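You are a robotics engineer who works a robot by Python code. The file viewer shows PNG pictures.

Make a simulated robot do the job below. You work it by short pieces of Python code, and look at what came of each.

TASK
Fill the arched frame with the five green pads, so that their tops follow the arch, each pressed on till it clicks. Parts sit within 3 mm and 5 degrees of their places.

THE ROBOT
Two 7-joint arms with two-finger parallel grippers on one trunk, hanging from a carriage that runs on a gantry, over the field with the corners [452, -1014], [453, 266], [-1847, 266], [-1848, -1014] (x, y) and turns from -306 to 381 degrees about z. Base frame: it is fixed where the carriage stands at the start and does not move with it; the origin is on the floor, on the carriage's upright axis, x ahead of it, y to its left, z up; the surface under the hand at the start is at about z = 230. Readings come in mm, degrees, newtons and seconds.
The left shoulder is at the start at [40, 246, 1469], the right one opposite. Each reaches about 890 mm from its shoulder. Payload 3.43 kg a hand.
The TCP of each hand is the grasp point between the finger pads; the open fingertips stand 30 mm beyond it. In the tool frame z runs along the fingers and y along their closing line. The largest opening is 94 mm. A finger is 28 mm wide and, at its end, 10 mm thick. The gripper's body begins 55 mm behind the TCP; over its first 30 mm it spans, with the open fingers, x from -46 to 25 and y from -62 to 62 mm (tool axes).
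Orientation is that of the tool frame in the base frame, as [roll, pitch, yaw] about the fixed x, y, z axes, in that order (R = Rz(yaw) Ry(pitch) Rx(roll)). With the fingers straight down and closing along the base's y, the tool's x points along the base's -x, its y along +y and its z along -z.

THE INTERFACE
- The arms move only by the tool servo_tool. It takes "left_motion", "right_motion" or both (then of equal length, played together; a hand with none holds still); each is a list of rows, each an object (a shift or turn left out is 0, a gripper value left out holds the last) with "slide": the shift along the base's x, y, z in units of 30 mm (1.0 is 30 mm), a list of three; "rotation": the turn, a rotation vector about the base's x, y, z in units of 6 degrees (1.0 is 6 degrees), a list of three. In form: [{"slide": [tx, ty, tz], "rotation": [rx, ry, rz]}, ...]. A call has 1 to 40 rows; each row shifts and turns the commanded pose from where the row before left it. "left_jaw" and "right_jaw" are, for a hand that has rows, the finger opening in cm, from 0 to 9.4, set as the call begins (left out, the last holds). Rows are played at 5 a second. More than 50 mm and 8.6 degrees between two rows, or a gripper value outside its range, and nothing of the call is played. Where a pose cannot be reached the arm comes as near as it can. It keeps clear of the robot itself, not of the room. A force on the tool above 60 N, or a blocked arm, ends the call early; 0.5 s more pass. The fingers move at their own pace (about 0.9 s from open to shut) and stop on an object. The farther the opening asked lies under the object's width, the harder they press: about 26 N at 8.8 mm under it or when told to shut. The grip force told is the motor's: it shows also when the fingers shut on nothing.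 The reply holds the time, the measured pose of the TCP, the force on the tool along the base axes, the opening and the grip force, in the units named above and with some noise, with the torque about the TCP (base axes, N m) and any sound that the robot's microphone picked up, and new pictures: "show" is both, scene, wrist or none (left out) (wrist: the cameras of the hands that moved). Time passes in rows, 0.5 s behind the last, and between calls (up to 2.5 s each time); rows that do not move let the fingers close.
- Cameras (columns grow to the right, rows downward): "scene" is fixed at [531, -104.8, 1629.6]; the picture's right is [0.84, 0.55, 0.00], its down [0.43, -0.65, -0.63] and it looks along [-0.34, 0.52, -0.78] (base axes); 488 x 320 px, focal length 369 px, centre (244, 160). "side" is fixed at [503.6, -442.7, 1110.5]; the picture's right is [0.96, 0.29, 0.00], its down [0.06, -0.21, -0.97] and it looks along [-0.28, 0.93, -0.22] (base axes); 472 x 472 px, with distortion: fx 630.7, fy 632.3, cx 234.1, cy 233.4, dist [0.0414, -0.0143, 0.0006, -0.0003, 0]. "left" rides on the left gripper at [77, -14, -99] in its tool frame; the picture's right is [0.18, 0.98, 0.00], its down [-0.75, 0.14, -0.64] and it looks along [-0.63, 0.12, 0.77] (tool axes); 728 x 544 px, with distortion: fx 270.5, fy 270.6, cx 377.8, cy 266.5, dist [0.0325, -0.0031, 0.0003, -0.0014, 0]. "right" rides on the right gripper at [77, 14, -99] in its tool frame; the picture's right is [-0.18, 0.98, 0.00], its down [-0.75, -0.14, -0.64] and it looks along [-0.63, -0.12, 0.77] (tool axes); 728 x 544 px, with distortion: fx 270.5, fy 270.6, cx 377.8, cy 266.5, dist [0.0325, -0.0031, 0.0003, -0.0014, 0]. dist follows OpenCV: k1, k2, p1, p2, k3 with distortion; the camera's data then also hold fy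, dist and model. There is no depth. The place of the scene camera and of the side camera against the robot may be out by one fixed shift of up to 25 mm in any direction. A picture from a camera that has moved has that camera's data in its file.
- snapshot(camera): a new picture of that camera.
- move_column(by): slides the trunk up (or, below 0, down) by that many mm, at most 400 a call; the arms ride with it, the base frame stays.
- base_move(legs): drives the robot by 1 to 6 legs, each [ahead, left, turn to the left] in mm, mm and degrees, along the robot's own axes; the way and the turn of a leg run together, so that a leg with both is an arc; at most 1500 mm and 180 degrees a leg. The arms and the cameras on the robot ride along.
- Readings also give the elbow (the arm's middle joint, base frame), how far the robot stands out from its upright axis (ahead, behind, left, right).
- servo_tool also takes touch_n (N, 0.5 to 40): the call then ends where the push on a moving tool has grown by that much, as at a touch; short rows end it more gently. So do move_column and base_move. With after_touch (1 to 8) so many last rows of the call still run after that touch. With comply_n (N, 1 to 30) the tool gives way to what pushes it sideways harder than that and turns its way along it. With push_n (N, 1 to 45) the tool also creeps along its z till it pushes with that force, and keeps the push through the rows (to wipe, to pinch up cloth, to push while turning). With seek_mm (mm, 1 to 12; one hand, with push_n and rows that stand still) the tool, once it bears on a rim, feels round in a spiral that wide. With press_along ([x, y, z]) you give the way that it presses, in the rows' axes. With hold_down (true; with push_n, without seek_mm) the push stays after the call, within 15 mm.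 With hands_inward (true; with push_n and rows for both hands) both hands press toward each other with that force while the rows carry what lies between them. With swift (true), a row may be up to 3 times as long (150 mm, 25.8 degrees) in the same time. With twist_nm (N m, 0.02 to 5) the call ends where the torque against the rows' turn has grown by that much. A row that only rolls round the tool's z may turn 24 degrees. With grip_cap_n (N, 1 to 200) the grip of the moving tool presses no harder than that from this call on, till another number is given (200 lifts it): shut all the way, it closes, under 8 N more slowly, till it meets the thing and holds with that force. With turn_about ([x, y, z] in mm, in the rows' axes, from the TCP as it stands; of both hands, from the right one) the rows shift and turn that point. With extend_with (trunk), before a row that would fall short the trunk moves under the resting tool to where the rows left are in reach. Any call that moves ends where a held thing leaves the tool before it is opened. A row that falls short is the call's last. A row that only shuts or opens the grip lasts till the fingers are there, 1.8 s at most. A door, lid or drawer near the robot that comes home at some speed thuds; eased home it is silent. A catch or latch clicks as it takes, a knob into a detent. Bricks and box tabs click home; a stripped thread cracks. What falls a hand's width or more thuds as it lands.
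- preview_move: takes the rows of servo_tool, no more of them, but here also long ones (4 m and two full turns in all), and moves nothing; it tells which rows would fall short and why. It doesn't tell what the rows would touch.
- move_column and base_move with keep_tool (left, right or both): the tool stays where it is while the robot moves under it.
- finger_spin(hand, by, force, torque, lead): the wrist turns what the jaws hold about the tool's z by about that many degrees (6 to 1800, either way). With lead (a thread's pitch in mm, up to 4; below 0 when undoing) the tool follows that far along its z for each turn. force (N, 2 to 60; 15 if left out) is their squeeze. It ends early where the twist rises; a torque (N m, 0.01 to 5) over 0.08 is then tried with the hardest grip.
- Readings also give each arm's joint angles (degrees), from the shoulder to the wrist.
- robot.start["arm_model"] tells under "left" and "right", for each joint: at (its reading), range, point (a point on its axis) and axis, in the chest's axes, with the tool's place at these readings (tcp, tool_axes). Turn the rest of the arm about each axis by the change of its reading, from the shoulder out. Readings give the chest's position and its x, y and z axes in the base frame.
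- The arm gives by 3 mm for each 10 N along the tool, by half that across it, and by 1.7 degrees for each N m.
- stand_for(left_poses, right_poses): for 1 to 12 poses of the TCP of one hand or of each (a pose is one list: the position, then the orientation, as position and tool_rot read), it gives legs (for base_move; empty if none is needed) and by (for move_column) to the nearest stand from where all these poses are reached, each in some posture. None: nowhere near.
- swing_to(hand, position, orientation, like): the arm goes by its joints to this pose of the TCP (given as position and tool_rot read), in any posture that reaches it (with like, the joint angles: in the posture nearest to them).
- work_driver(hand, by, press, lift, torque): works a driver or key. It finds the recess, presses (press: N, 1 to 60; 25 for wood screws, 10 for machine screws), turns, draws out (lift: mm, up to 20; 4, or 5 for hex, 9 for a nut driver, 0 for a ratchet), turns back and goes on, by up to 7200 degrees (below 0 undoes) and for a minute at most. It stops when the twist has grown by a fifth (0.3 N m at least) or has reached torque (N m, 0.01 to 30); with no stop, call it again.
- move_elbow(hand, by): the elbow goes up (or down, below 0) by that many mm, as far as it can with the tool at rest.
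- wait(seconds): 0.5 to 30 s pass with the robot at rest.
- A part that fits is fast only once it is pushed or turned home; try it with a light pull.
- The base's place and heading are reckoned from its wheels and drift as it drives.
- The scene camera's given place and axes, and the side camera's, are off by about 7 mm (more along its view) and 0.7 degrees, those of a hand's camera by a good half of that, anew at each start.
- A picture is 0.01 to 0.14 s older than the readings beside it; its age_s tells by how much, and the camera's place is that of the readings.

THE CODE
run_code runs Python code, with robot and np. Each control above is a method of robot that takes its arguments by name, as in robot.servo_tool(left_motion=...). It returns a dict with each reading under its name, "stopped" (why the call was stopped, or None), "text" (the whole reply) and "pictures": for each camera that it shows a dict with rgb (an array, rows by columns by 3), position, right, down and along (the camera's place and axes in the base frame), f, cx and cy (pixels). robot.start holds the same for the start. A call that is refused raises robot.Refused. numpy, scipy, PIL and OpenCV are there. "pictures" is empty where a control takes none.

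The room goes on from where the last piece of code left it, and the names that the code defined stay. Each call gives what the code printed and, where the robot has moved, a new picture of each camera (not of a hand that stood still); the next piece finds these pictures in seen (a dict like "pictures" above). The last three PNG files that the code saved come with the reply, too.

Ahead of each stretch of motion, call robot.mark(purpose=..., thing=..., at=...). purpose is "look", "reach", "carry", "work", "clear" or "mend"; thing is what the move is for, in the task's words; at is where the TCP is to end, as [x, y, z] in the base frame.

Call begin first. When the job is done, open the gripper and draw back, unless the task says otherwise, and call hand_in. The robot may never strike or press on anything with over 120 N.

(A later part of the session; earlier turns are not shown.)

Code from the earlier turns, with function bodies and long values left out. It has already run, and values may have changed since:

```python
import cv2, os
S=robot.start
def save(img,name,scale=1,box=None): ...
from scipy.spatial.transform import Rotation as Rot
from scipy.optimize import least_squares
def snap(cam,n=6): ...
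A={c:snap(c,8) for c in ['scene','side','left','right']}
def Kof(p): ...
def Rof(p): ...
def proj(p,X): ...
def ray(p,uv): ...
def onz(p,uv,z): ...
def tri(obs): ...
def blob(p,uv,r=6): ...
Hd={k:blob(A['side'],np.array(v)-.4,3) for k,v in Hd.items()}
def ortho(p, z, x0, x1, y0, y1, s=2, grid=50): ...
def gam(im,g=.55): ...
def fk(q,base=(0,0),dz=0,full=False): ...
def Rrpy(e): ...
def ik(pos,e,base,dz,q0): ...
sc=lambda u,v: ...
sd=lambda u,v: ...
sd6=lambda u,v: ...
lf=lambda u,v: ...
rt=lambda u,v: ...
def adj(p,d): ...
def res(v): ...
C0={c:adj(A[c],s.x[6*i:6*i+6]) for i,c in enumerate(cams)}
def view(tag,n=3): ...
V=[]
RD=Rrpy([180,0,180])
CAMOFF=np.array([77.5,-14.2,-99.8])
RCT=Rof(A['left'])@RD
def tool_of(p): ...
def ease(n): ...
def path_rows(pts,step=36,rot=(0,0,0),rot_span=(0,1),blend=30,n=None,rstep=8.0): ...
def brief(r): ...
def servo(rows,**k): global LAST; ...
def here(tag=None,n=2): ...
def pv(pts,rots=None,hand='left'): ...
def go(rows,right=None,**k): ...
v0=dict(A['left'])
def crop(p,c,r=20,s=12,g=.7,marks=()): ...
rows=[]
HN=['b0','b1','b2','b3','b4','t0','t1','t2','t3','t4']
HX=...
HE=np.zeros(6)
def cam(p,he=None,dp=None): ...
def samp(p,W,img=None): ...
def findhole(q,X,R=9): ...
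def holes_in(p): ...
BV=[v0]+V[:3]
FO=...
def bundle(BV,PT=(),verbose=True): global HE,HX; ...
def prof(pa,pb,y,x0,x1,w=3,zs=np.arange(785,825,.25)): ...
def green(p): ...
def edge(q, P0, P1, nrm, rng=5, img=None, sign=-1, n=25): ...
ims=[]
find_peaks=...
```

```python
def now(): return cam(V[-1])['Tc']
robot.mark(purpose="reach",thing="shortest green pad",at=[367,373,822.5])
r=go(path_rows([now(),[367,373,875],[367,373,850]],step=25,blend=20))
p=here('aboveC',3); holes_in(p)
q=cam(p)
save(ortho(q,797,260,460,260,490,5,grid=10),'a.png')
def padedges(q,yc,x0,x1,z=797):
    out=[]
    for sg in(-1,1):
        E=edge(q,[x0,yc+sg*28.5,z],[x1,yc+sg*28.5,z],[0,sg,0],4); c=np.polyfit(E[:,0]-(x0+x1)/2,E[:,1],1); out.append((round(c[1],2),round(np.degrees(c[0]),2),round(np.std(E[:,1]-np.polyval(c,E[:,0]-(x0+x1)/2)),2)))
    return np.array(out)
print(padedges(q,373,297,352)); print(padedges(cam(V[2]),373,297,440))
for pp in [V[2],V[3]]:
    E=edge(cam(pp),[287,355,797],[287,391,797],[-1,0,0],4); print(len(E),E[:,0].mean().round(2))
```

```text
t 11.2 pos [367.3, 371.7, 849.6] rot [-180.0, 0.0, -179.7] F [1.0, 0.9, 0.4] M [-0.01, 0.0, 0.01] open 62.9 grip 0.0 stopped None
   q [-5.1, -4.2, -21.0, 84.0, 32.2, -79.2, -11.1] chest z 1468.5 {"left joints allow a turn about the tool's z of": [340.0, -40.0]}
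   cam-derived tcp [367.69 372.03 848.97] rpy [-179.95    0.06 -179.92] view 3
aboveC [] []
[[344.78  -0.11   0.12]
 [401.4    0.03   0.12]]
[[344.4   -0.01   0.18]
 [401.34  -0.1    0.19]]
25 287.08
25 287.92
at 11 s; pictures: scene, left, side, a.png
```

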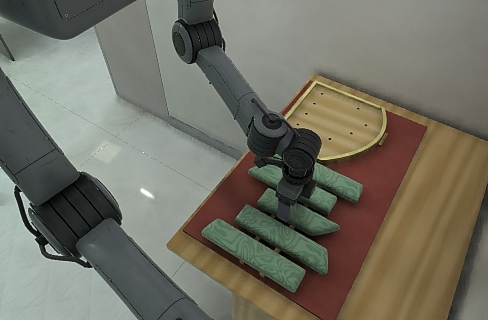

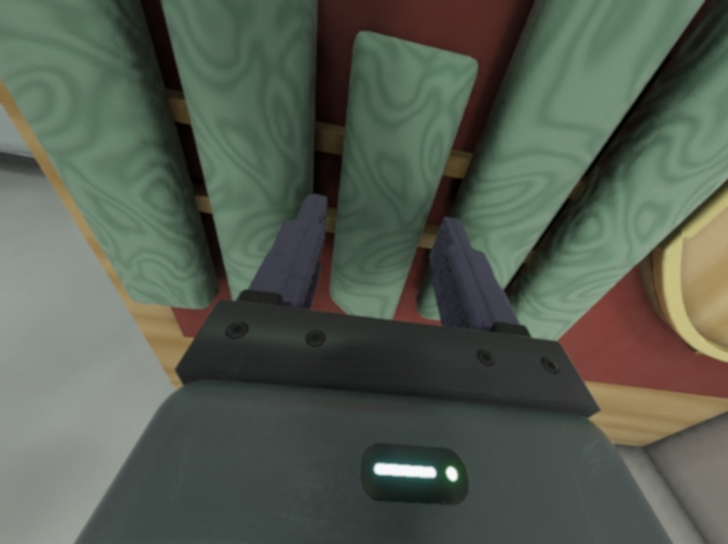

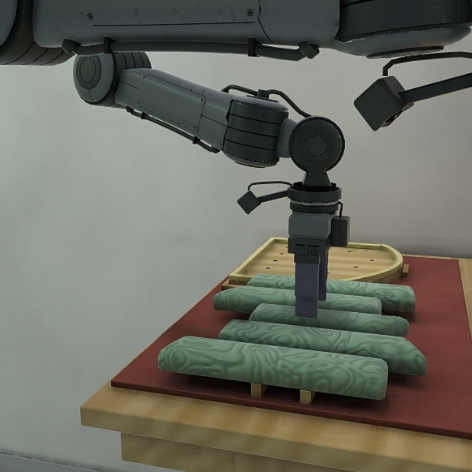

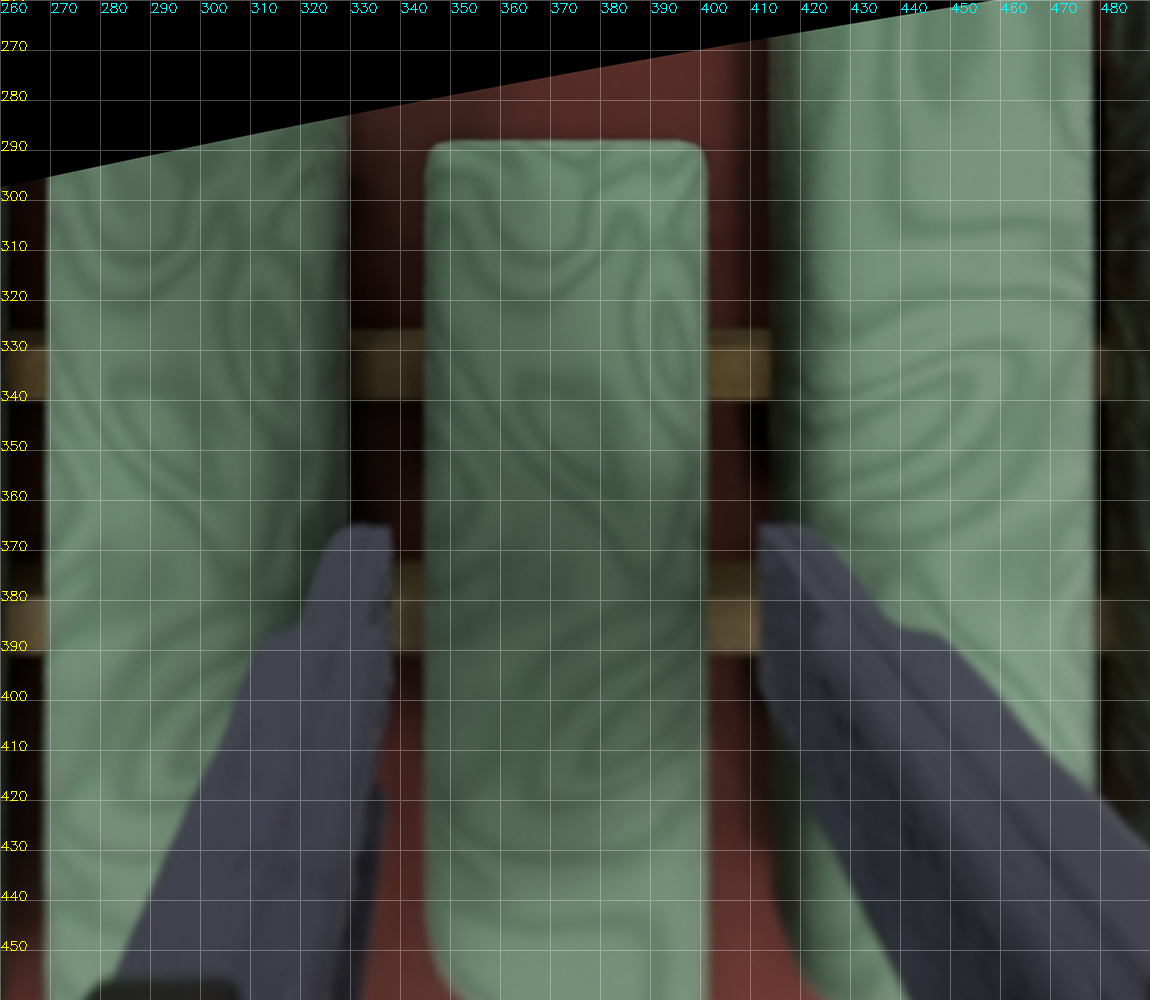

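```python
Z=[{'slide':[0,0,0]}]
r=go(path_rows([now(),[367.7,373.1,822.2]],step=12),touch_n=8)
p=here('atC_open',2)
if r['stopped'] is None:
    r=servo(Z,left_jaw=4.5)
    p=here('atC_shut',3)
    for pp in V[-2:]:
        q=cam(pp); print(padedges(q,373,297,345)); E=edge(q,[287,355,797],[287,391,797],[-1,0,0],4); print(len(E),E[:,0].mean().round(2))
```

```text
t 12.7 pos [366.0, 372.7, 823.9] rot [-180.0, 0.0, -179.8] F [-0.3, 0.0, 0.0] M [-0.03, -0.02, -0.05] open 62.9 grip 0.0 stopped None
   q [-4.7, -6.5, -17.5, 78.8, 29.3, -74.3, -11.3] chest z 1468.5 {"left joints allow a turn about the tool's z of": [340.0, -20.0]}
   cam-derived tcp [365.76 373.49 822.78] rpy [-179.93   -0.   -179.84] view 4
t 13.5 pos [366.1, 372.6, 824.0] rot [-180.0, 0.0, -179.8] F [0.6, -0.1, -0.7] M [-0.02, 0.01, 0.0] open 54.5 grip 24.8 stopped None
   q [-4.7, -6.5, -17.5, 78.8, 29.2, -74.2, -11.3] chest z 1468.5 {'left_mean force': [0.07, 0.11, 0.17], "left joints allow a turn about the tool's z of": [340.0, -20.0]}
   cam-derived tcp [365.92 373.32 822.92] rpy [-179.9     0.03 -179.86] view 5
[[344.56   0.09   0.27]
 [400.96   0.08   0.08]]
25 286.8
[[345.6   -0.13   0.13]
 [402.52  -0.02   0.08]]
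25 286.9
at 14 s; pictures: scene, left, side
```

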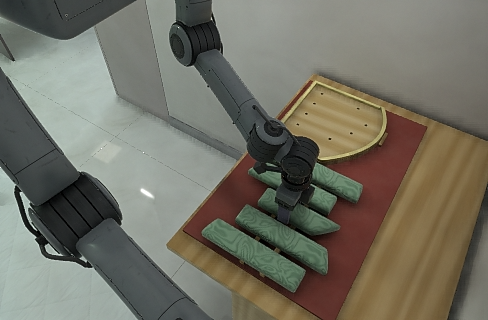

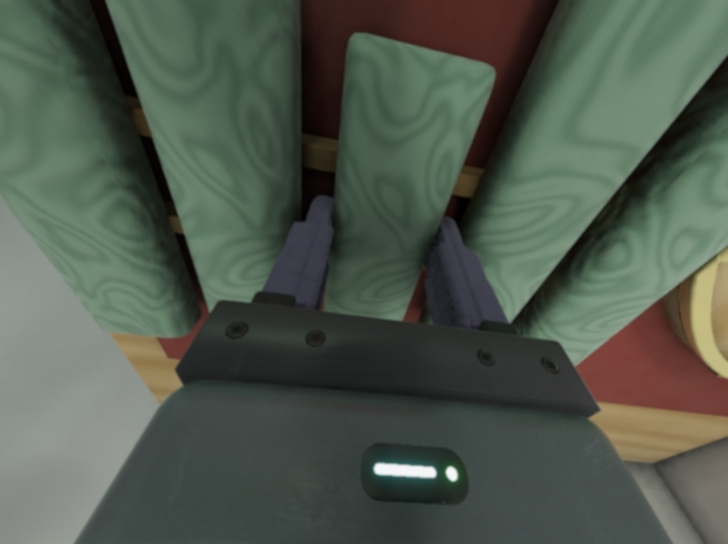

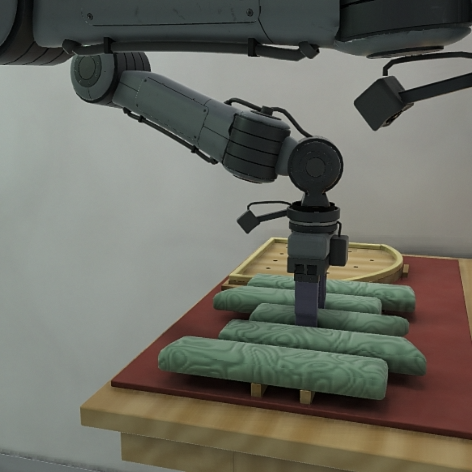

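```python
robot.mark(purpose="carry",thing="shortest green pad",at=[281,612,826])
c=now()
r=go(path_rows([c,c+[0,0,85],[281,612,918]],step=32,blend=35))
p=here('C_over0',3); holes_in(p)
sv=snap('side',4); p['side']=sv
u=proj(C0['side'],[290,612,880])[0].astype(int)
save(gam(sv['flt'],.8),'a.png',8,(u[0]-85,u[1]-35,u[0]+85,u[1]+55))
save(p['rgb'],'b.png',2,(0,0,728,400))
```

```text
t 16.8 pos [282.3, 613.1, 917.7] rot [-180.0, 0.0, -179.8] F [0.3, 0.0, 0.7] M [0.01, 0.0, 0.03] open 54.5 grip 24.9 stopped None
   q [-19.0, -6.4, 17.9, 109.9, 22.9, -89.9, -41.9] chest z 1468.5 {"left joints allow a turn about the tool's z of": [210.0, -260.0]}
   cam-derived tcp [282.07 612.81 917.62] rpy [-180.      0.09  179.94] view 6
C_over0 ['b2', 'b3', 'b4', 't4'] [np.float64(8.2), np.float64(8.2), np.float64(8.3), np.float64(7.8)]
at 17 s; pictures: scene, left, side, a.png, b.png
```

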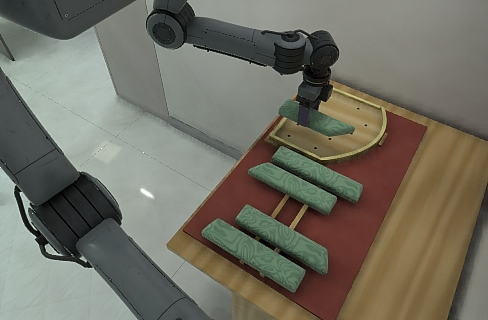

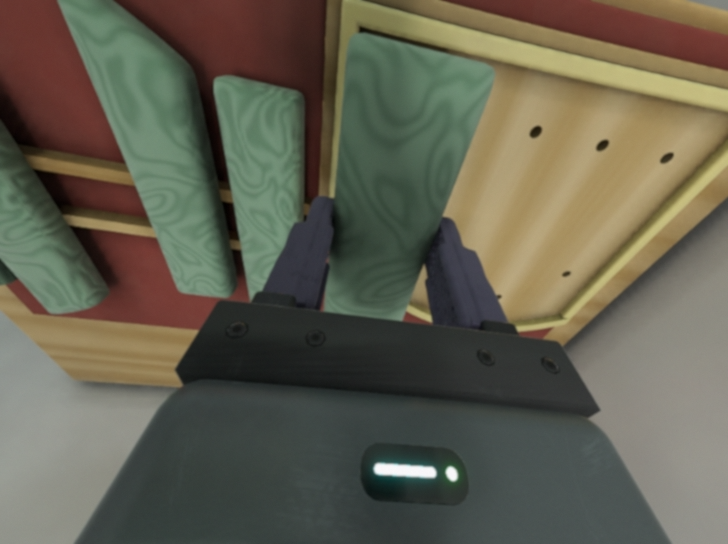

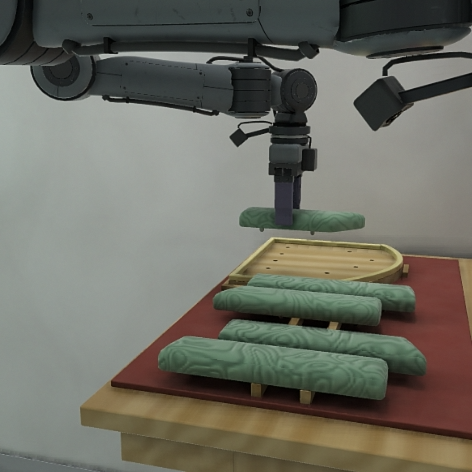

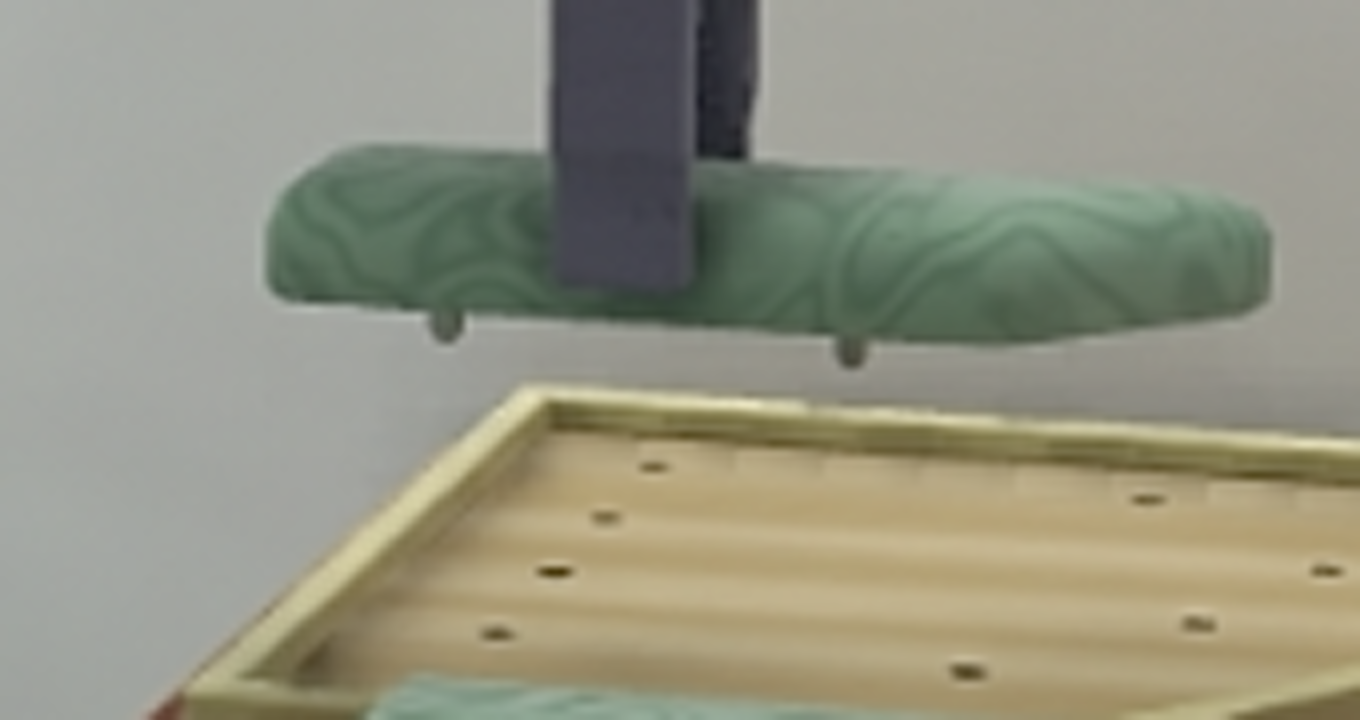

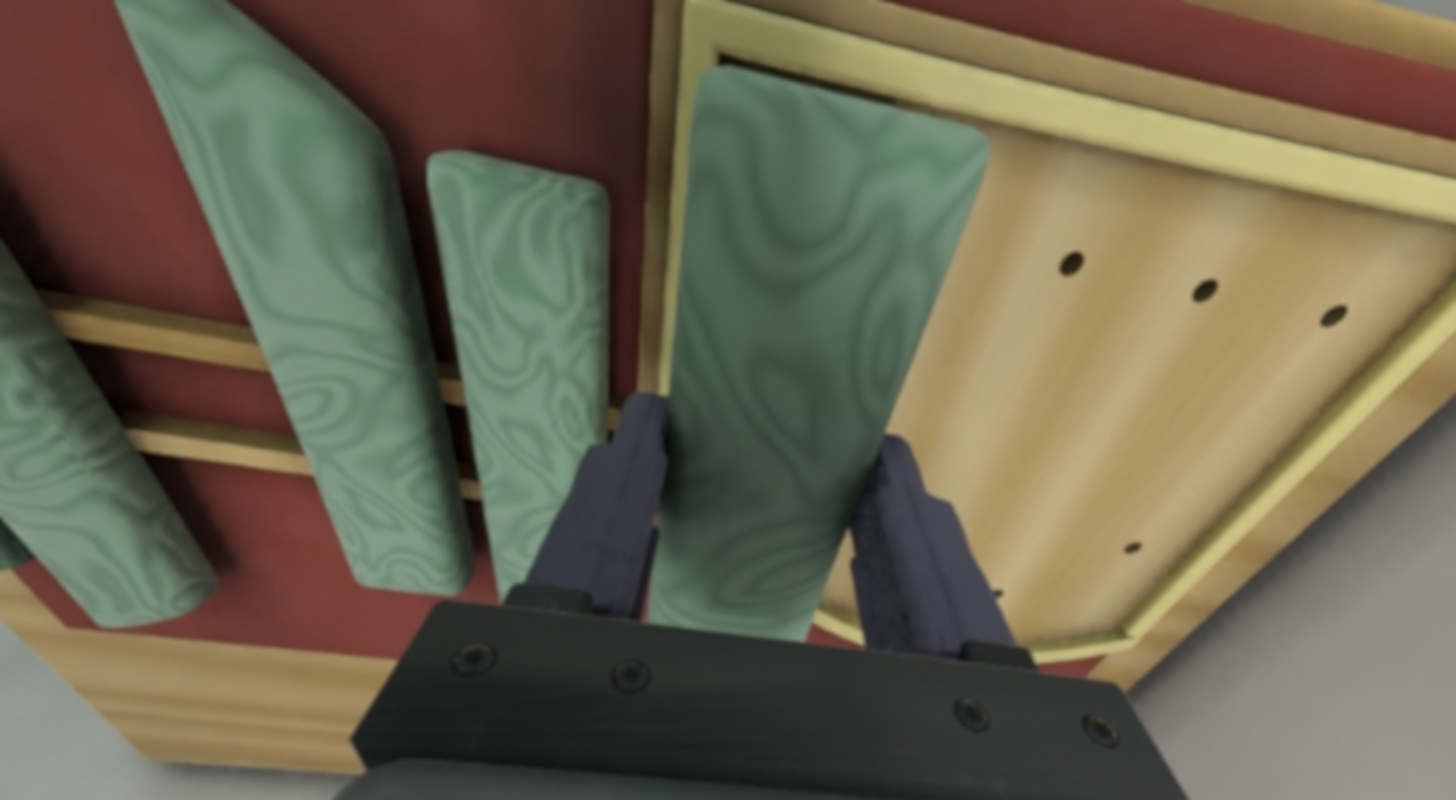

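```python
BV=[v0]+V[:3]+[V[6]]
s=bundle(BV)
q=cam(V[6]); print('tcp',q['Tc'].round(2),Rot.from_matrix(q['Rc']@RD.T).as_rotvec(degrees=True).round(2))
sz=lambda a,b:np.array([(a+.5)/8-.5+u[0]-85,(b+.5)/8-.5+u[1]-35])
def f(d):
    c=adj(A['side'],d); r=[(proj(c,HX[HN.index(k)])[0]-v)/.15 for k,v in Hd.items()]
    r.append((proj(c,q['Tc']+[0,-27.3-8,-30])[0]-sz(622,290))/.6)
    return np.r_[np.ravel(r),d[:3]/10,d[3:]/.5]
ds=least_squares(f,np.zeros(6)); print(ds.x.round(2),ds.fun.round(1)); CS=adj(A['side'],ds.x)
def ony(p,uv,y):
    D=ray(p,uv)[0]; return p['position']+D*(y-p['position'][1])/D[1]
yc=q['Tc'][1]+.7
print('pins',ony(CS,sz(447,343),yc).round(1),ony(CS,sz(851,369),yc).round(1))
print('bottom near edge',ony(CS,sz(640,322),yc-25).round(1),'top far',ony(CS,sz(850,165),yc+19).round(1),'end',ony(CS,sz(265,250),yc-25).round(1))
def inhand(p,zt=None,x0=-70,x1=-22,end=None):
    q=cam(p); T=q['Tc']; z=T[2]-26 if zt is None else T[2]-zt
    e=padedges(q,T[1]+.7,T[0]+x0,T[0]+x1,z); out=dict(dy=round(e[:,0].mean()-T[1],2),yaw=round(e[:,1].mean(),2),w=round(e[1,0]-e[0,0],2),sd=e[:,2])
    if end: E=edge(q,[T[0]+end,T[1]-15,z],[T[0]+end,T[1]+15,z],[-1,0,0],3); out['end']=round(np.median(E[:,0])-T[0],2)
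    return out
print(inhand(V[5],end=-79),inhand(V[6],end=-79))
E=edge(q,[200.5,670,790.3],[200.5,800,790.3],[1,0,0],3); print('rim inner',np.polyfit(E[:,1]-612,E[:,0],1))
E=edge(q,[190.5,590,790.3],[190.5,800,790.3],[-1,0,0],3); print('rim outer',np.polyfit(E[:,1]-612,E[:,0],1))
save(ortho(q,790.3,170,300,560,860,5,grid=10),'a.png')
```

```text
rms 0.47 HE [ 1.59 -2.2  -0.18  0.26 -0.08  0.13] +- [0.8  0.36 1.27 0.08 0.09 0.13] finger [13.25 -0.11]
frame [236.8  612.64 781.6    0.01  57.96  89.92 109.88 154.95 179.89 129.87] +- [0.89 0.48 1.54 0.14 0.17]
   start [ 0.81  0.12 -0.06 -0.03 -0.03 -0.12]
   overframe [-0.42 -0.32  0.29 -0.    0.02 -0.06]
   toC [ 0.57  0.21  0.04  0.02 -0.12 -0.01]
   overC [-0.24 -0.03 -0.    0.    0.01  0.04]
   C_over0 [-0.01  0.08 -0.32 -0.02  0.03  0.06]
tcp [282.05 612.9  917.3 ] [-0.02 -0.05 -0.  ]
[ 0.34  8.14 -8.36  0.22  0.01  0.11] [ 0.4  0.4 -0.8  1.   0.4 -0.6  1.  -2.1  1.9  1.2 -0.6 -0.9 -0.3 -1.2 -1.2  2.7 -2.9 -2.2  0.   0.8 -0.8  0.4  0.   0.2]
pins [238.4 613.6 863.3] [327.6 613.6 863.4]
bottom near edge [286.7 588.6 876.3] top far [322.9 632.6 904.1] end [204.1 588.6 886.8]
{'dy': np.float64(0.75), 'yaw': np.float64(-0.12), 'w': np.float64(57.0), 'sd': array([0.1 , 0.07]), 'end': np.float64(-79.0)} {'dy': np.float64(0.14), 'yaw': np.float64(0.46), 'w': np.float64(60.32), 'sd': array([0.09, 2.27]), 'end': np.float64(-79.0)}
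rim inner [  0.00049704 200.67086391]
rim outer [  0.00136149 189.73103975]
at 17 s; pictures: a.png
```

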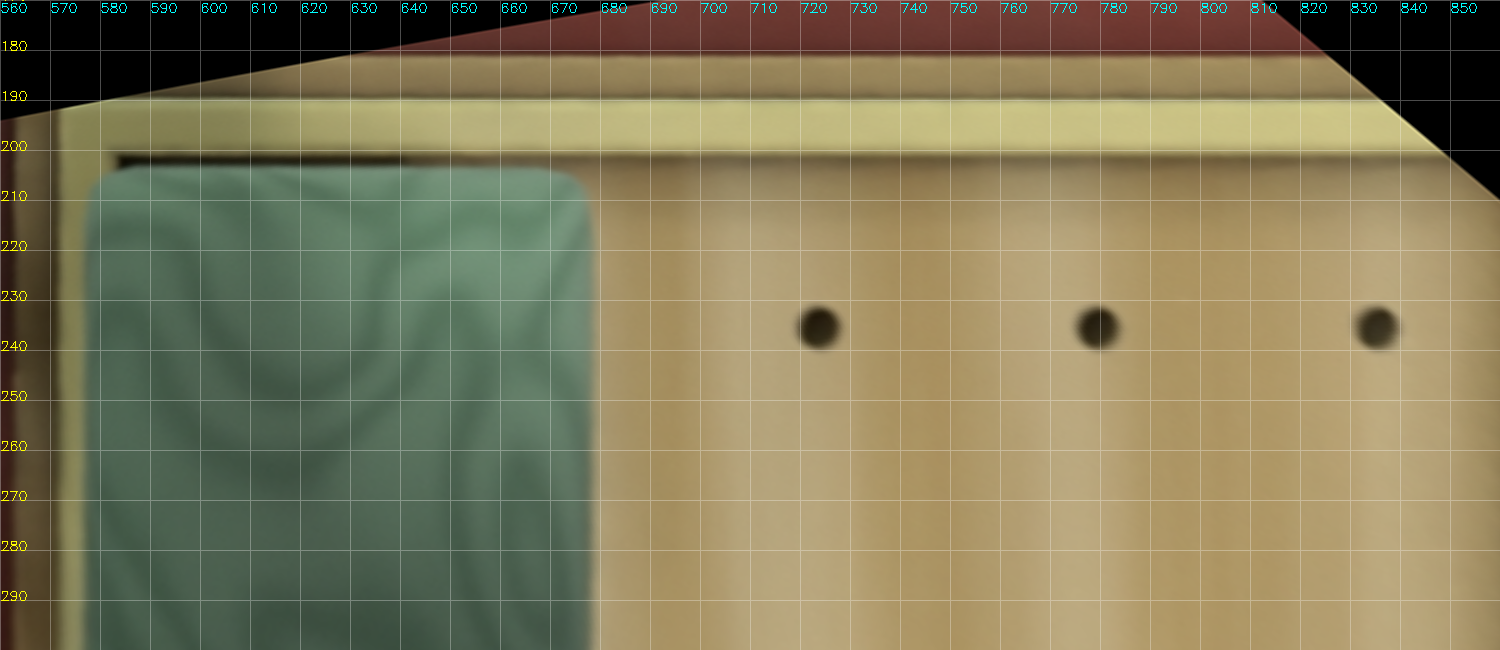

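```python
def refit(p,extra=None):
    holes_in(p); js=list(p['H'])
    if js:
        uv=np.array([p['H'][j] for j in js])
        s=least_squares(lambda d:np.r_[((proj(cam(p,dp=d),HX[js])-uv)/.2).ravel(),d[:3]/.5,d[3:]/.07],np.zeros(6),loss='soft_l1'); p['dp']=s.x
        print('   dp',s.x.round(2),'res',np.abs(s.fun[:-6]*.2).max().round(2))
    q=cam(p); print('   fitted tcp',q['Tc'].round(2),'tilt/yaw',Rot.from_matrix(q['Rc']@RD.T).as_rotvec(degrees=True).round(2)); return q
r=go(path_rows([now(),[280.8,611.9,840.5]],step=22))
p=here('C_low',3); q=refit(p)
save(ortho(q,790.3,170,400,550,850,5,grid=10),'a.png')
print(inhand(p,end=-79))
```

```text
t 18.5 pos [280.7, 610.9, 842.4] rot [-180.0, 0.0, -179.8] F [0.8, -0.2, 0.4] M [0.02, -0.03, -0.03] open 54.5 grip 25.1 stopped None
   q [-14.7, -11.4, 24.2, 96.1, 18.9, -77.4, -44.8] chest z 1468.5 {"left joints allow a turn about the tool's z of": [270.0, 0.0]}
   cam-derived tcp [279.84 610.52 842.83] rpy [-179.99    0.03 -179.98] view 7
C_low ['b1', 'b2', 'b3', 't4'] [np.float64(8.4), np.float64(8.5), np.float64(8.5), np.float64(7.9)]
   dp [ 1.03  0.01 -1.36 -0.09  0.03 -0.01] res 0.19
   fitted tcp [280.87 610.53 841.47] tilt/yaw [-0.09  0.    0.01]
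{'dy': np.float64(0.74), 'yaw': np.float64(-0.18), 'w': np.float64(56.65), 'sd': array([0.07, 0.47]), 'end': np.float64(-79.0)}
at 18 s; pictures: scene, left, side, a.png
```

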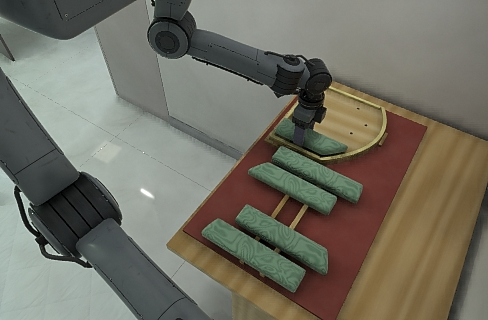

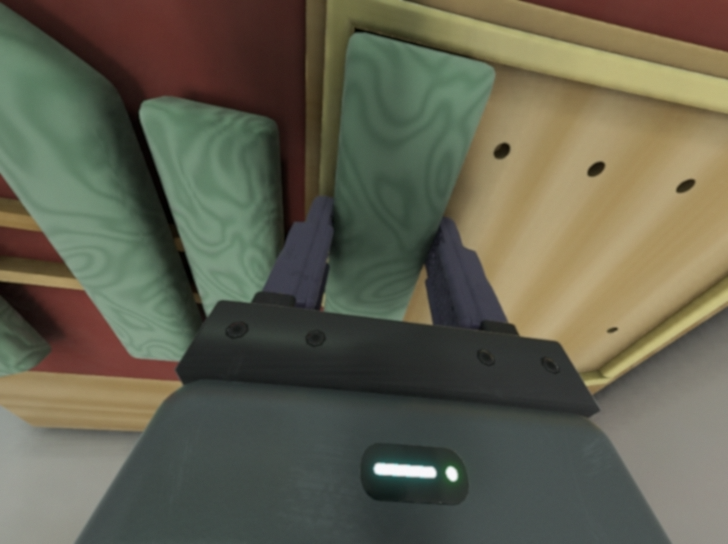

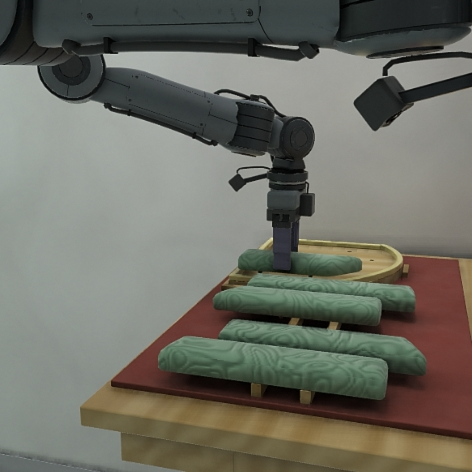

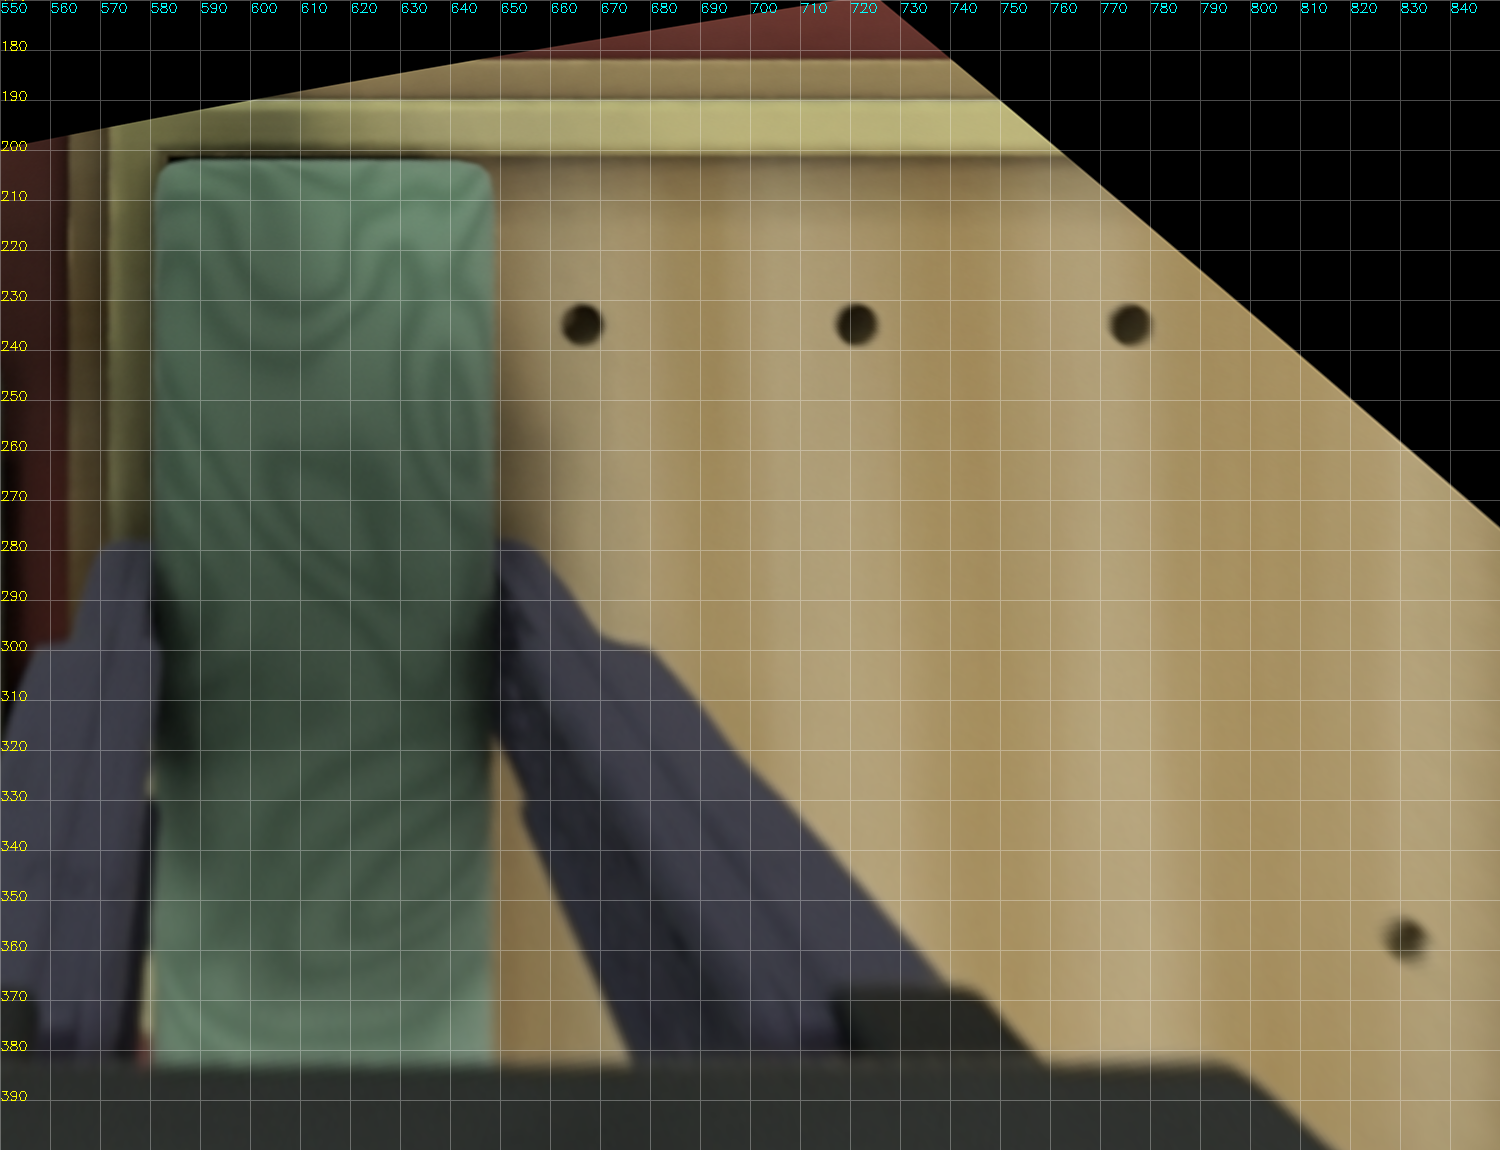

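```python
def R_(dx=0,dy=0,dz=0,rz=0,rx=0,ry=0): return {'slide':[dx/30,dy/30,dz/30],'rotation':[rx/6,ry/6,rz/6]}
r=servo([R_(0,1.3,-3)]+[R_(dz=-2)]*9,touch_n=6)
p=here('C_touch',2); q=refit(p); print(inhand(p,end=-79))
```

```text
t 20.9 pos [280.5, 612.5, 825.3] rot [-179.7, -0.1, -180.0] F [-2.2, -0.4, -0.1] M [-0.01, -0.01, -0.02] open 54.5 grip 25.3 stopped stopped in row 10 (left hand): the force on the tool changed by as much as was asked; the commanded pose now lies on the row's line, as far along as the tool got
   q [-13.1, -11.9, 26.4, 92.6, 17.1, -75.1, -45.2] chest z 1468.4 {"left joints allow a turn about the tool's z of": [270.0, 0.0], 'stopped in row 10 (left hand)': "the force on the tool changed by as much as was asked; the commanded pose now lies on the row's line, as far along as the tool got"}
   cam-derived tcp [280.75 612.09 824.79] rpy [-179.75   -0.04  179.94] view 8
C_touch ['b1', 'b2', 't4'] [np.float64(8.4), np.float64(8.5), np.float64(7.9)]
   dp [ 0.55  0.94  0.39 -0.    0.03 -0.01] res 0.09
   fitted tcp [281.3  613.03 825.18] tilt/yaw [-0.25  0.06 -0.07]
{'dy': np.float64(0.67), 'yaw': np.float64(-0.1), 'w': np.float64(56.39), 'sd': array([0.07, 0.06]), 'end': np.float64(-78.9)}
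at 21 s; pictures: scene, left, side
```

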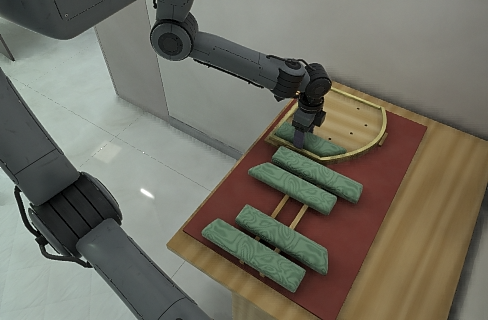

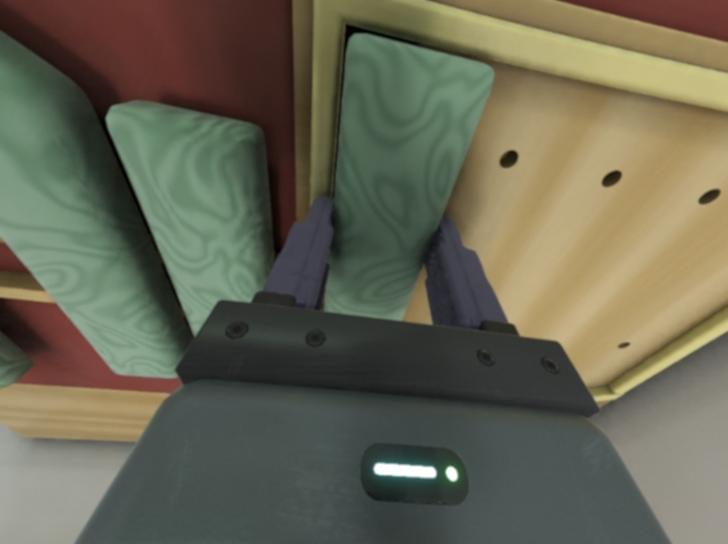

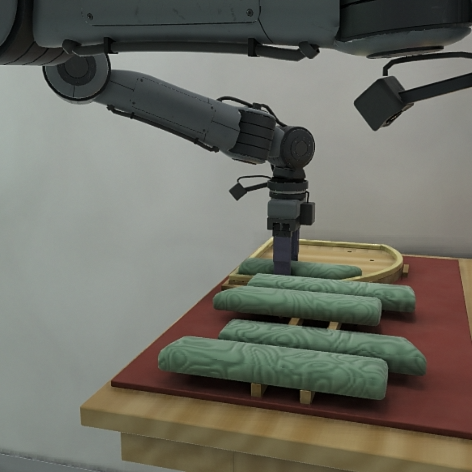

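```python
robot.mark(purpose="work",thing="shortest green pad",at=[281,612.5,823])
r=servo([R_(dz=-1.5)]*9,touch_n=30)
print(r['text'])
p=here('C_press',2); q=refit(p); print(inhand(p,end=-79))
```

```text
t 23.0 pos [280.2, 612.4, 825.4] rot [-179.6, 0.1, 179.9] F [0.0, -0.1, 2.1] M [0.01, 0.03, -0.03] open 54.5 grip 24.6 stopped stopped in row 8 (left hand): the force on the tool changed by as much as was asked; the commanded pose now lies on the row's line, as far along as the tool got
   q [-13.2, -12.3, 27.0, 92.9, 16.3, -74.9, -45.2] chest z 1468.2 {"left joints allow a turn about the tool's z of": [270.0, 0.0], 'stopped in row 8 (left hand)': "the force on the tool changed by as much as was asked; the commanded pose now lies on the row's line, as far along as the tool got"}
time: 23.0
left_position: [280.2, 612.4, 825.4]
left_tool_rot: [-179.6, 0.1, 179.9]
left_ft_force: [0.0, -0.1, 2.1]
left_moment: [0.01, 0.03, -0.03]
left_opening: 54.5
left_gripper_force: 24.6
left_joint angles: [-13.2, -12.3, 27.0, 92.9, 16.3, -74.9, -45.2]
left_elbow: [-8.2, 438.2, 1136.8]
right_position: [562.4, -47.8, 983.5]
right_tool_rot: [179.9, 0.0, -179.7]
right_ft_force: [-0.1, -0.6, -0.6]
right_moment: [0.0, 0.02, 0.01]
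right_opening: 94.1
right_gripper_force: 0.0
right_joint angles: [23.5, 2.2, 9.5, 71.7, -18.0, -95.6, 8.4]
right_elbow: [204.8, -15.7, 1171.9]
left joints allow a turn about the tool's z of: [270.0, 0.0]
trunk travel left (down, up): [-622.0, 159.0]
robot x, y, heading: [1.5, 248.6, 0.2]
stands out: [607.0, 94.0, 418.0, 362.0]
chest position: [0.5, 250.6, 1468.2]
chest axes: [[1.0, 0.003, 0.0002], [-0.003, 1.0, 0.0001], [-0.0002, -0.0001, 1.0]]
stopped in row 8 (left hand): the force on the tool changed by as much as was asked; the commanded pose now lies on the row's line, as far along as the tool got
   cam-derived tcp [279.36 612.44 825.28] rpy [-179.59    0.28  179.67] view 9
C_press ['b1', 'b2', 't4'] [np.float64(8.5), np.float64(8.5), np.float64(7.9)]
   dp [ 1.75  0.37  0.05 -0.02  0.02  0.02] res 0.16
   fitted tcp [281.11 612.81 825.32] tilt/yaw [-0.42 -0.26 -0.31]
{'dy': np.float64(0.71), 'yaw': np.float64(-0.26), 'w': np.float64(56.02), 'sd': array([0.09, 0.07]), 'end': np.float64(-78.8)}
at 23 s; pictures: scene, side
```

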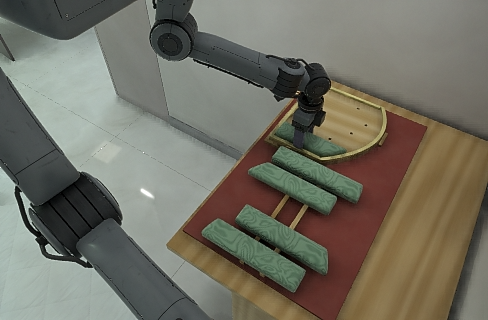

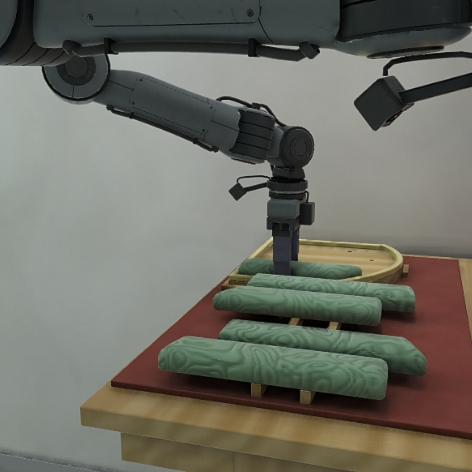

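```python
def peaksx(q,xs,ys,z,h=1.):
    X,Y=np.meshgrid(xs,ys,indexing='ij'); w=np.nanmean(samp(q,np.stack([X,Y,0*X+z],-1),q['flt'][...,1].astype(np.float32)),1); g=np.gradient(cv2.GaussianBlur(w[None],(0,1),2,sigmaY=.01)[0])
    pk,_=find_peaks(np.abs(g),height=h); return [(float(round(xs[i],2)),round(float(g[i]),1)) for i in pk]
def peaksy(q,xs,ys,z,h=1.):
    X,Y=np.meshgrid(xs,ys,indexing='ij'); w=np.nanmean(samp(q,np.stack([X,Y,0*X+z],-1),q['flt'][...,1].astype(np.float32)),0); g=np.gradient(cv2.GaussianBlur(w[None],(0,1),2,sigmaY=.01)[0])
    pk,_=find_peaks(np.abs(g),height=h); return [(float(round(ys[i],2)),round(float(g[i]),1)) for i in pk]
for p,ys in [(v0,np.arange(480,488,1.)),(V[2],np.arange(406,414,1.)),(V[6],np.arange(350,370,1.))]:
    q=cam(p); print(p['tag'],q['position'].round(1),peaksx(q,np.arange(320,415,.25),ys,780,.8))
# pad top against the board, in the last picture, by the texture seen on the rails
def track(pa,Ca,pb,Cb,xr=(-65,20),yr=(-16,16),yaw0=0,free=(0,1,2,3,4,5)):
    # Ca: centre of the pad top as in view pa (level); find its pose in view pb
    qa,qb=cam(pa),cam(pb); X,Y=np.meshgrid(np.arange(xr[0],xr[1],.6),np.arange(yr[0],yr[1],.6),indexing='ij'); Lc=np.stack([X,Y,-4.5*(np.abs(Y)/24)**4.3],-1)
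    def hp(w):
        m=(~np.isnan(w)).astype(np.float32); w=np.log(np.nan_to_num(w,nan=100).clip(5)); 
        b=lambda s:cv2.GaussianBlur(w*m,(0,0),s)/(cv2.GaussianBlur(m,(0,0),s)+1e-6)
        return (b(SG[0])-b(10))*m
    R0=Rot.from_euler('z',yaw0,degrees=True).as_matrix(); d=np.zeros(6); free=list(free)
    ga,gb=pa['flt'][...,1].astype(np.float32),pb['flt'][...,1].astype(np.float32)
    for sg in (4,2.):
        SG=[sg]; a=hp(samp(qa,Lc@R0.T+Ca,ga))
        def f(x):
            e=d.copy(); e[free]=x; b=hp(samp(qb,Lc@Rot.from_rotvec(np.radians(e[3:])).as_matrix().T+Cb+e[:3],gb)); return (b/b.std()-a/a.std()).ravel()
        def J(x): return np.stack([(f(x+h)-f(x-h))/.4 for h in np.eye(len(x))*.2],1)
        s=least_squares(f,d[free],jac=J,max_nfev=25); d[free]=s.x
    return (np.array(Cb)+d[:3]).round(2),d[3:].round(2),round(1-np.mean(s.fun**2)/2,3)
for i in [3,4,5,6,7,8,9]:
    T=cam(V[i])['Tc']; Cb=np.array([367,372.9,810.7]) if i<5 else T+[1,.7,-12.3]
    t=track(V[2],[367,372.9,810.7],V[i],Cb); print(V[i]['tag'],t,(t[0]-T).round(2))
```

```text
start [ 244.7  461.8 1112.8] [(330.0, 2.1), (334.0, 0.9), (346.25, -2.7), (390.0, 2.7), (402.75, -3.4)]
overC [ 271.4  368.9 1031.3] [(330.25, 2.4), (333.75, 1.2), (346.0, -3.5), (383.5, 1.5), (390.0, 3.3), (402.25, -4.4)]
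C_over0 [ 202.9  596.5 1017.2] [(326.0, 3.1), (333.75, 4.2), (346.25, -6.7), (379.5, 1.5), (390.0, 5.3), (402.5, -7.2)]
aboveC (array([367.26, 373.01, 809.51]), array([-1.11, -0.57, -0.06]), np.float32(0.893)) [ -0.43   0.98 -39.46]
atC_open (array([366.29, 372.93, 808.5 ]), array([-1.07, -0.7 ,  0.03]), np.float32(0.874)) [  0.53  -0.56 -14.28]
atC_shut (array([366.68, 373.94, 809.04]), array([-2.12, -1.41, -0.41]), np.float32(0.849)) [  0.76   0.62 -13.88]
C_over0 (array([283.06, 613.6 , 903.05]), array([-2.  , -2.13, -0.82]), np.float32(0.832)) [  1.01   0.7  -14.25]
C_low (array([281.55, 611.26, 827.7 ]), array([-2.53, -1.36, -0.51]), np.float32(0.877)) [  0.68   0.73 -13.77]
C_touch (array([282.21, 613.66, 810.5 ]), array([-2.55, -1.27, -0.57]), np.float32(0.882)) [  0.91   0.63 -14.68]
C_press (array([282.02, 613.31, 810.33]), array([-2.49, -1.98, -0.95]), np.float32(0.874)) [  0.91   0.5  -14.99]
at 23 s; pictures: none, as the robot has not moved
```

```python
r=servo(Z*8,push_n=40)
p=here('C_press2',2); q=refit(p); print(inhand(p,end=-79))
T=q['Tc']; t=track(V[2],[367,372.9,810.7],p,T+[1,.7,-14]); print(t,(t[0]-T).round(2))
```

```text
t 24.8 pos [281.5, 612.1, 824.5] rot [-178.7, 0.0, -180.0] F [-10.5, -4.3, 40.8] M [-0.87, 0.06, -0.19] open 54.2 grip 24.3 stopped None
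   q [-12.5, -12.6, 27.9, 92.3, 15.6, -75.5, -45.2] chest z 1469.4 {'left_mean force': [-7.19, -4.11, 34.08], "left joints allow a turn about the tool's z of": [270.0, 0.0], 'heard': 'snap'}
   cam-derived tcp [280.7  612.11 824.64] rpy [-178.79    0.01 -179.92] view 10
C_press2 ['b1', 'b2', 't4'] [np.float64(8.5), np.float64(8.5), np.float64(8.0)]
   dp [ 0.58  0.87 -0.08 -0.04  0.03 -0.06] res 0.1
   fitted tcp [281.28 612.98 824.56] tilt/yaw [-1.24  0.02  0.02]
{'dy': np.float64(-0.1), 'yaw': np.float64(0.02), 'w': np.float64(55.89), 'sd': array([0.13, 0.06]), 'end': np.float64(-79.0)}
(array([282.05, 613.04, 809.25]), array([-1.94, -1.29, -0.38]), np.float32(0.871)) [  0.77   0.06 -15.31]
at 25 s; pictures: scene, side
```

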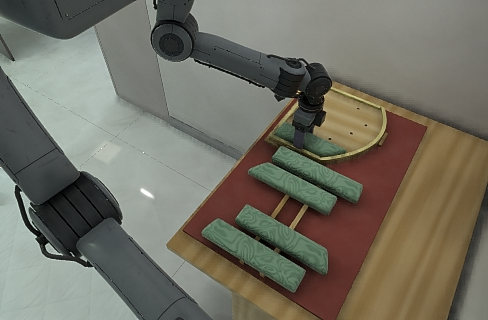

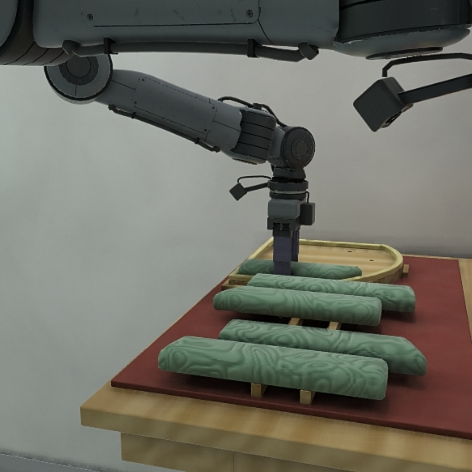

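```python
r=robot.wait(seconds=0.5); LAST=r; brief(r)
fz=r['left_mean force'][2]
up=max(fz,0)*0.3+1.5; n=max(1,int(np.ceil(up/4)))
r=servo([R_(dz=up/n)]*n+Z*3)
p=here('C_pull',2); q=refit(p)
T=q['Tc']; t=track(V[2],[367,372.9,810.7],p,T+[1,.7,-14]); print(t,(t[0]-T).round(2))
```

```text
t 25.4 pos [281.5, 612.1, 824.5] rot [-178.7, 0.0, -180.0] F [-10.2, -6.4, 41.0] M [-0.6, 0.11, 0.09] open 54.5 grip 24.5 stopped None
   q [-12.4, -12.6, 28.0, 92.3, 15.6, -75.5, -45.2] chest z 1469.3 {'left_mean force': [-9.77, -4.96, 40.75]}
t 26.8 pos [280.4, 611.9, 826.0] rot [-179.9, 0.1, -180.0] F [0.7, -1.0, 1.6] M [-0.09, -0.02, 0.03] open 54.5 grip 24.6 stopped None
   q [-13.4, -11.9, 26.3, 92.9, 16.6, -74.9, -44.5] chest z 1468.8 {'left_mean force': [0.22, -1.04, 1.23], "left joints allow a turn about the tool's z of": [270.0, 0.0], 'heard': 'pop'}
   cam-derived tcp [281.04 612.03 825.4 ] rpy [-179.72    0.2  -179.99] view 11
C_pull ['b1', 'b2', 'b3', 't4'] [np.float64(8.4), np.float64(8.4), np.float64(8.5), np.float64(7.9)]
   dp [-0.11  0.52  0.67  0.03  0.03  0.  ] res 0.12
   fitted tcp [280.94 612.55 826.08] tilt/yaw [-0.24 -0.16  0.01]
(array([281.75, 612.98, 810.74]), array([-0.7 , -1.71, -0.35]), np.float32(0.881)) [  0.81   0.43 -15.34]
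at 27 s; pictures: scene, side
```

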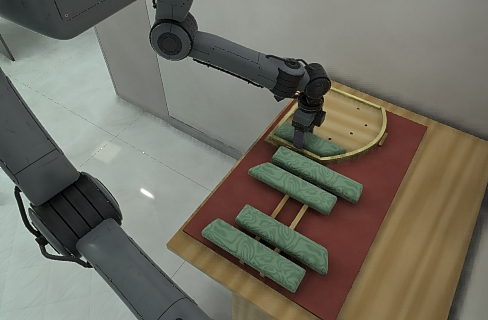

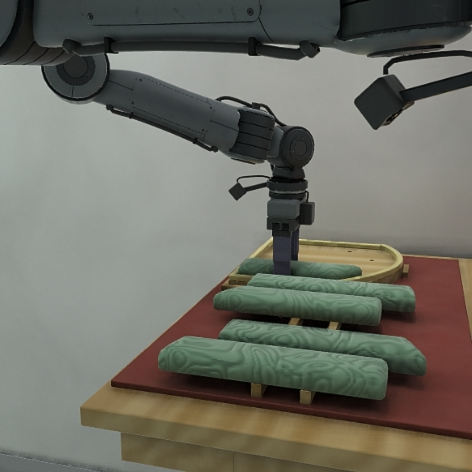

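```python
def state(tag,ref=None,Ca=None,off=(1,.7,-14),**k):
    p=view(tag,2); p['T'],p['Rt']=tool_of(p); q=refit(p); T=q['Tc']
    t=track(ref or V[2],[367,372.9,810.7] if Ca is None else Ca,p,T+np.array(off),**k); print('   pad',t,(t[0]-T).round(2)); return p
robot.mark(purpose="mend",thing="shortest green pad",at=[281,612.5,824])
r=servo([R_(dz=5),R_(dz=7),R_(dz=4)]+Z)
p=state('C_clear')
```

```text
t 27.7 pos [278.9, 611.7, 841.5] rot [180.0, 0.0, -180.0] F [0.1, 0.1, -0.5] M [-0.01, 0.01, 0.06] open 54.5 grip 25.2 stopped None
   q [-14.8, -11.4, 24.7, 96.2, 17.6, -77.3, -44.2] chest z 1468.9 {"left joints allow a turn about the tool's z of": [270.0, -10.0]}
C_clear ['b1', 'b2', 'b3', 't4'] [np.float64(8.5), np.float64(8.5), np.float64(8.5), np.float64(8.1)]
   dp [ 0.53  0.62 -1.43 -0.05  0.01  0.07] res 0.32
   fitted tcp [278.91 612.83 840.28] tilt/yaw [-0.07 -0.08 -0.05]
   pad (array([279.61, 613.31, 825.11]), array([-1.05, -1.49, -0.37]), np.float32(0.885)) [  0.7    0.48 -15.17]
at 28 s; pictures: scene, left, side
```

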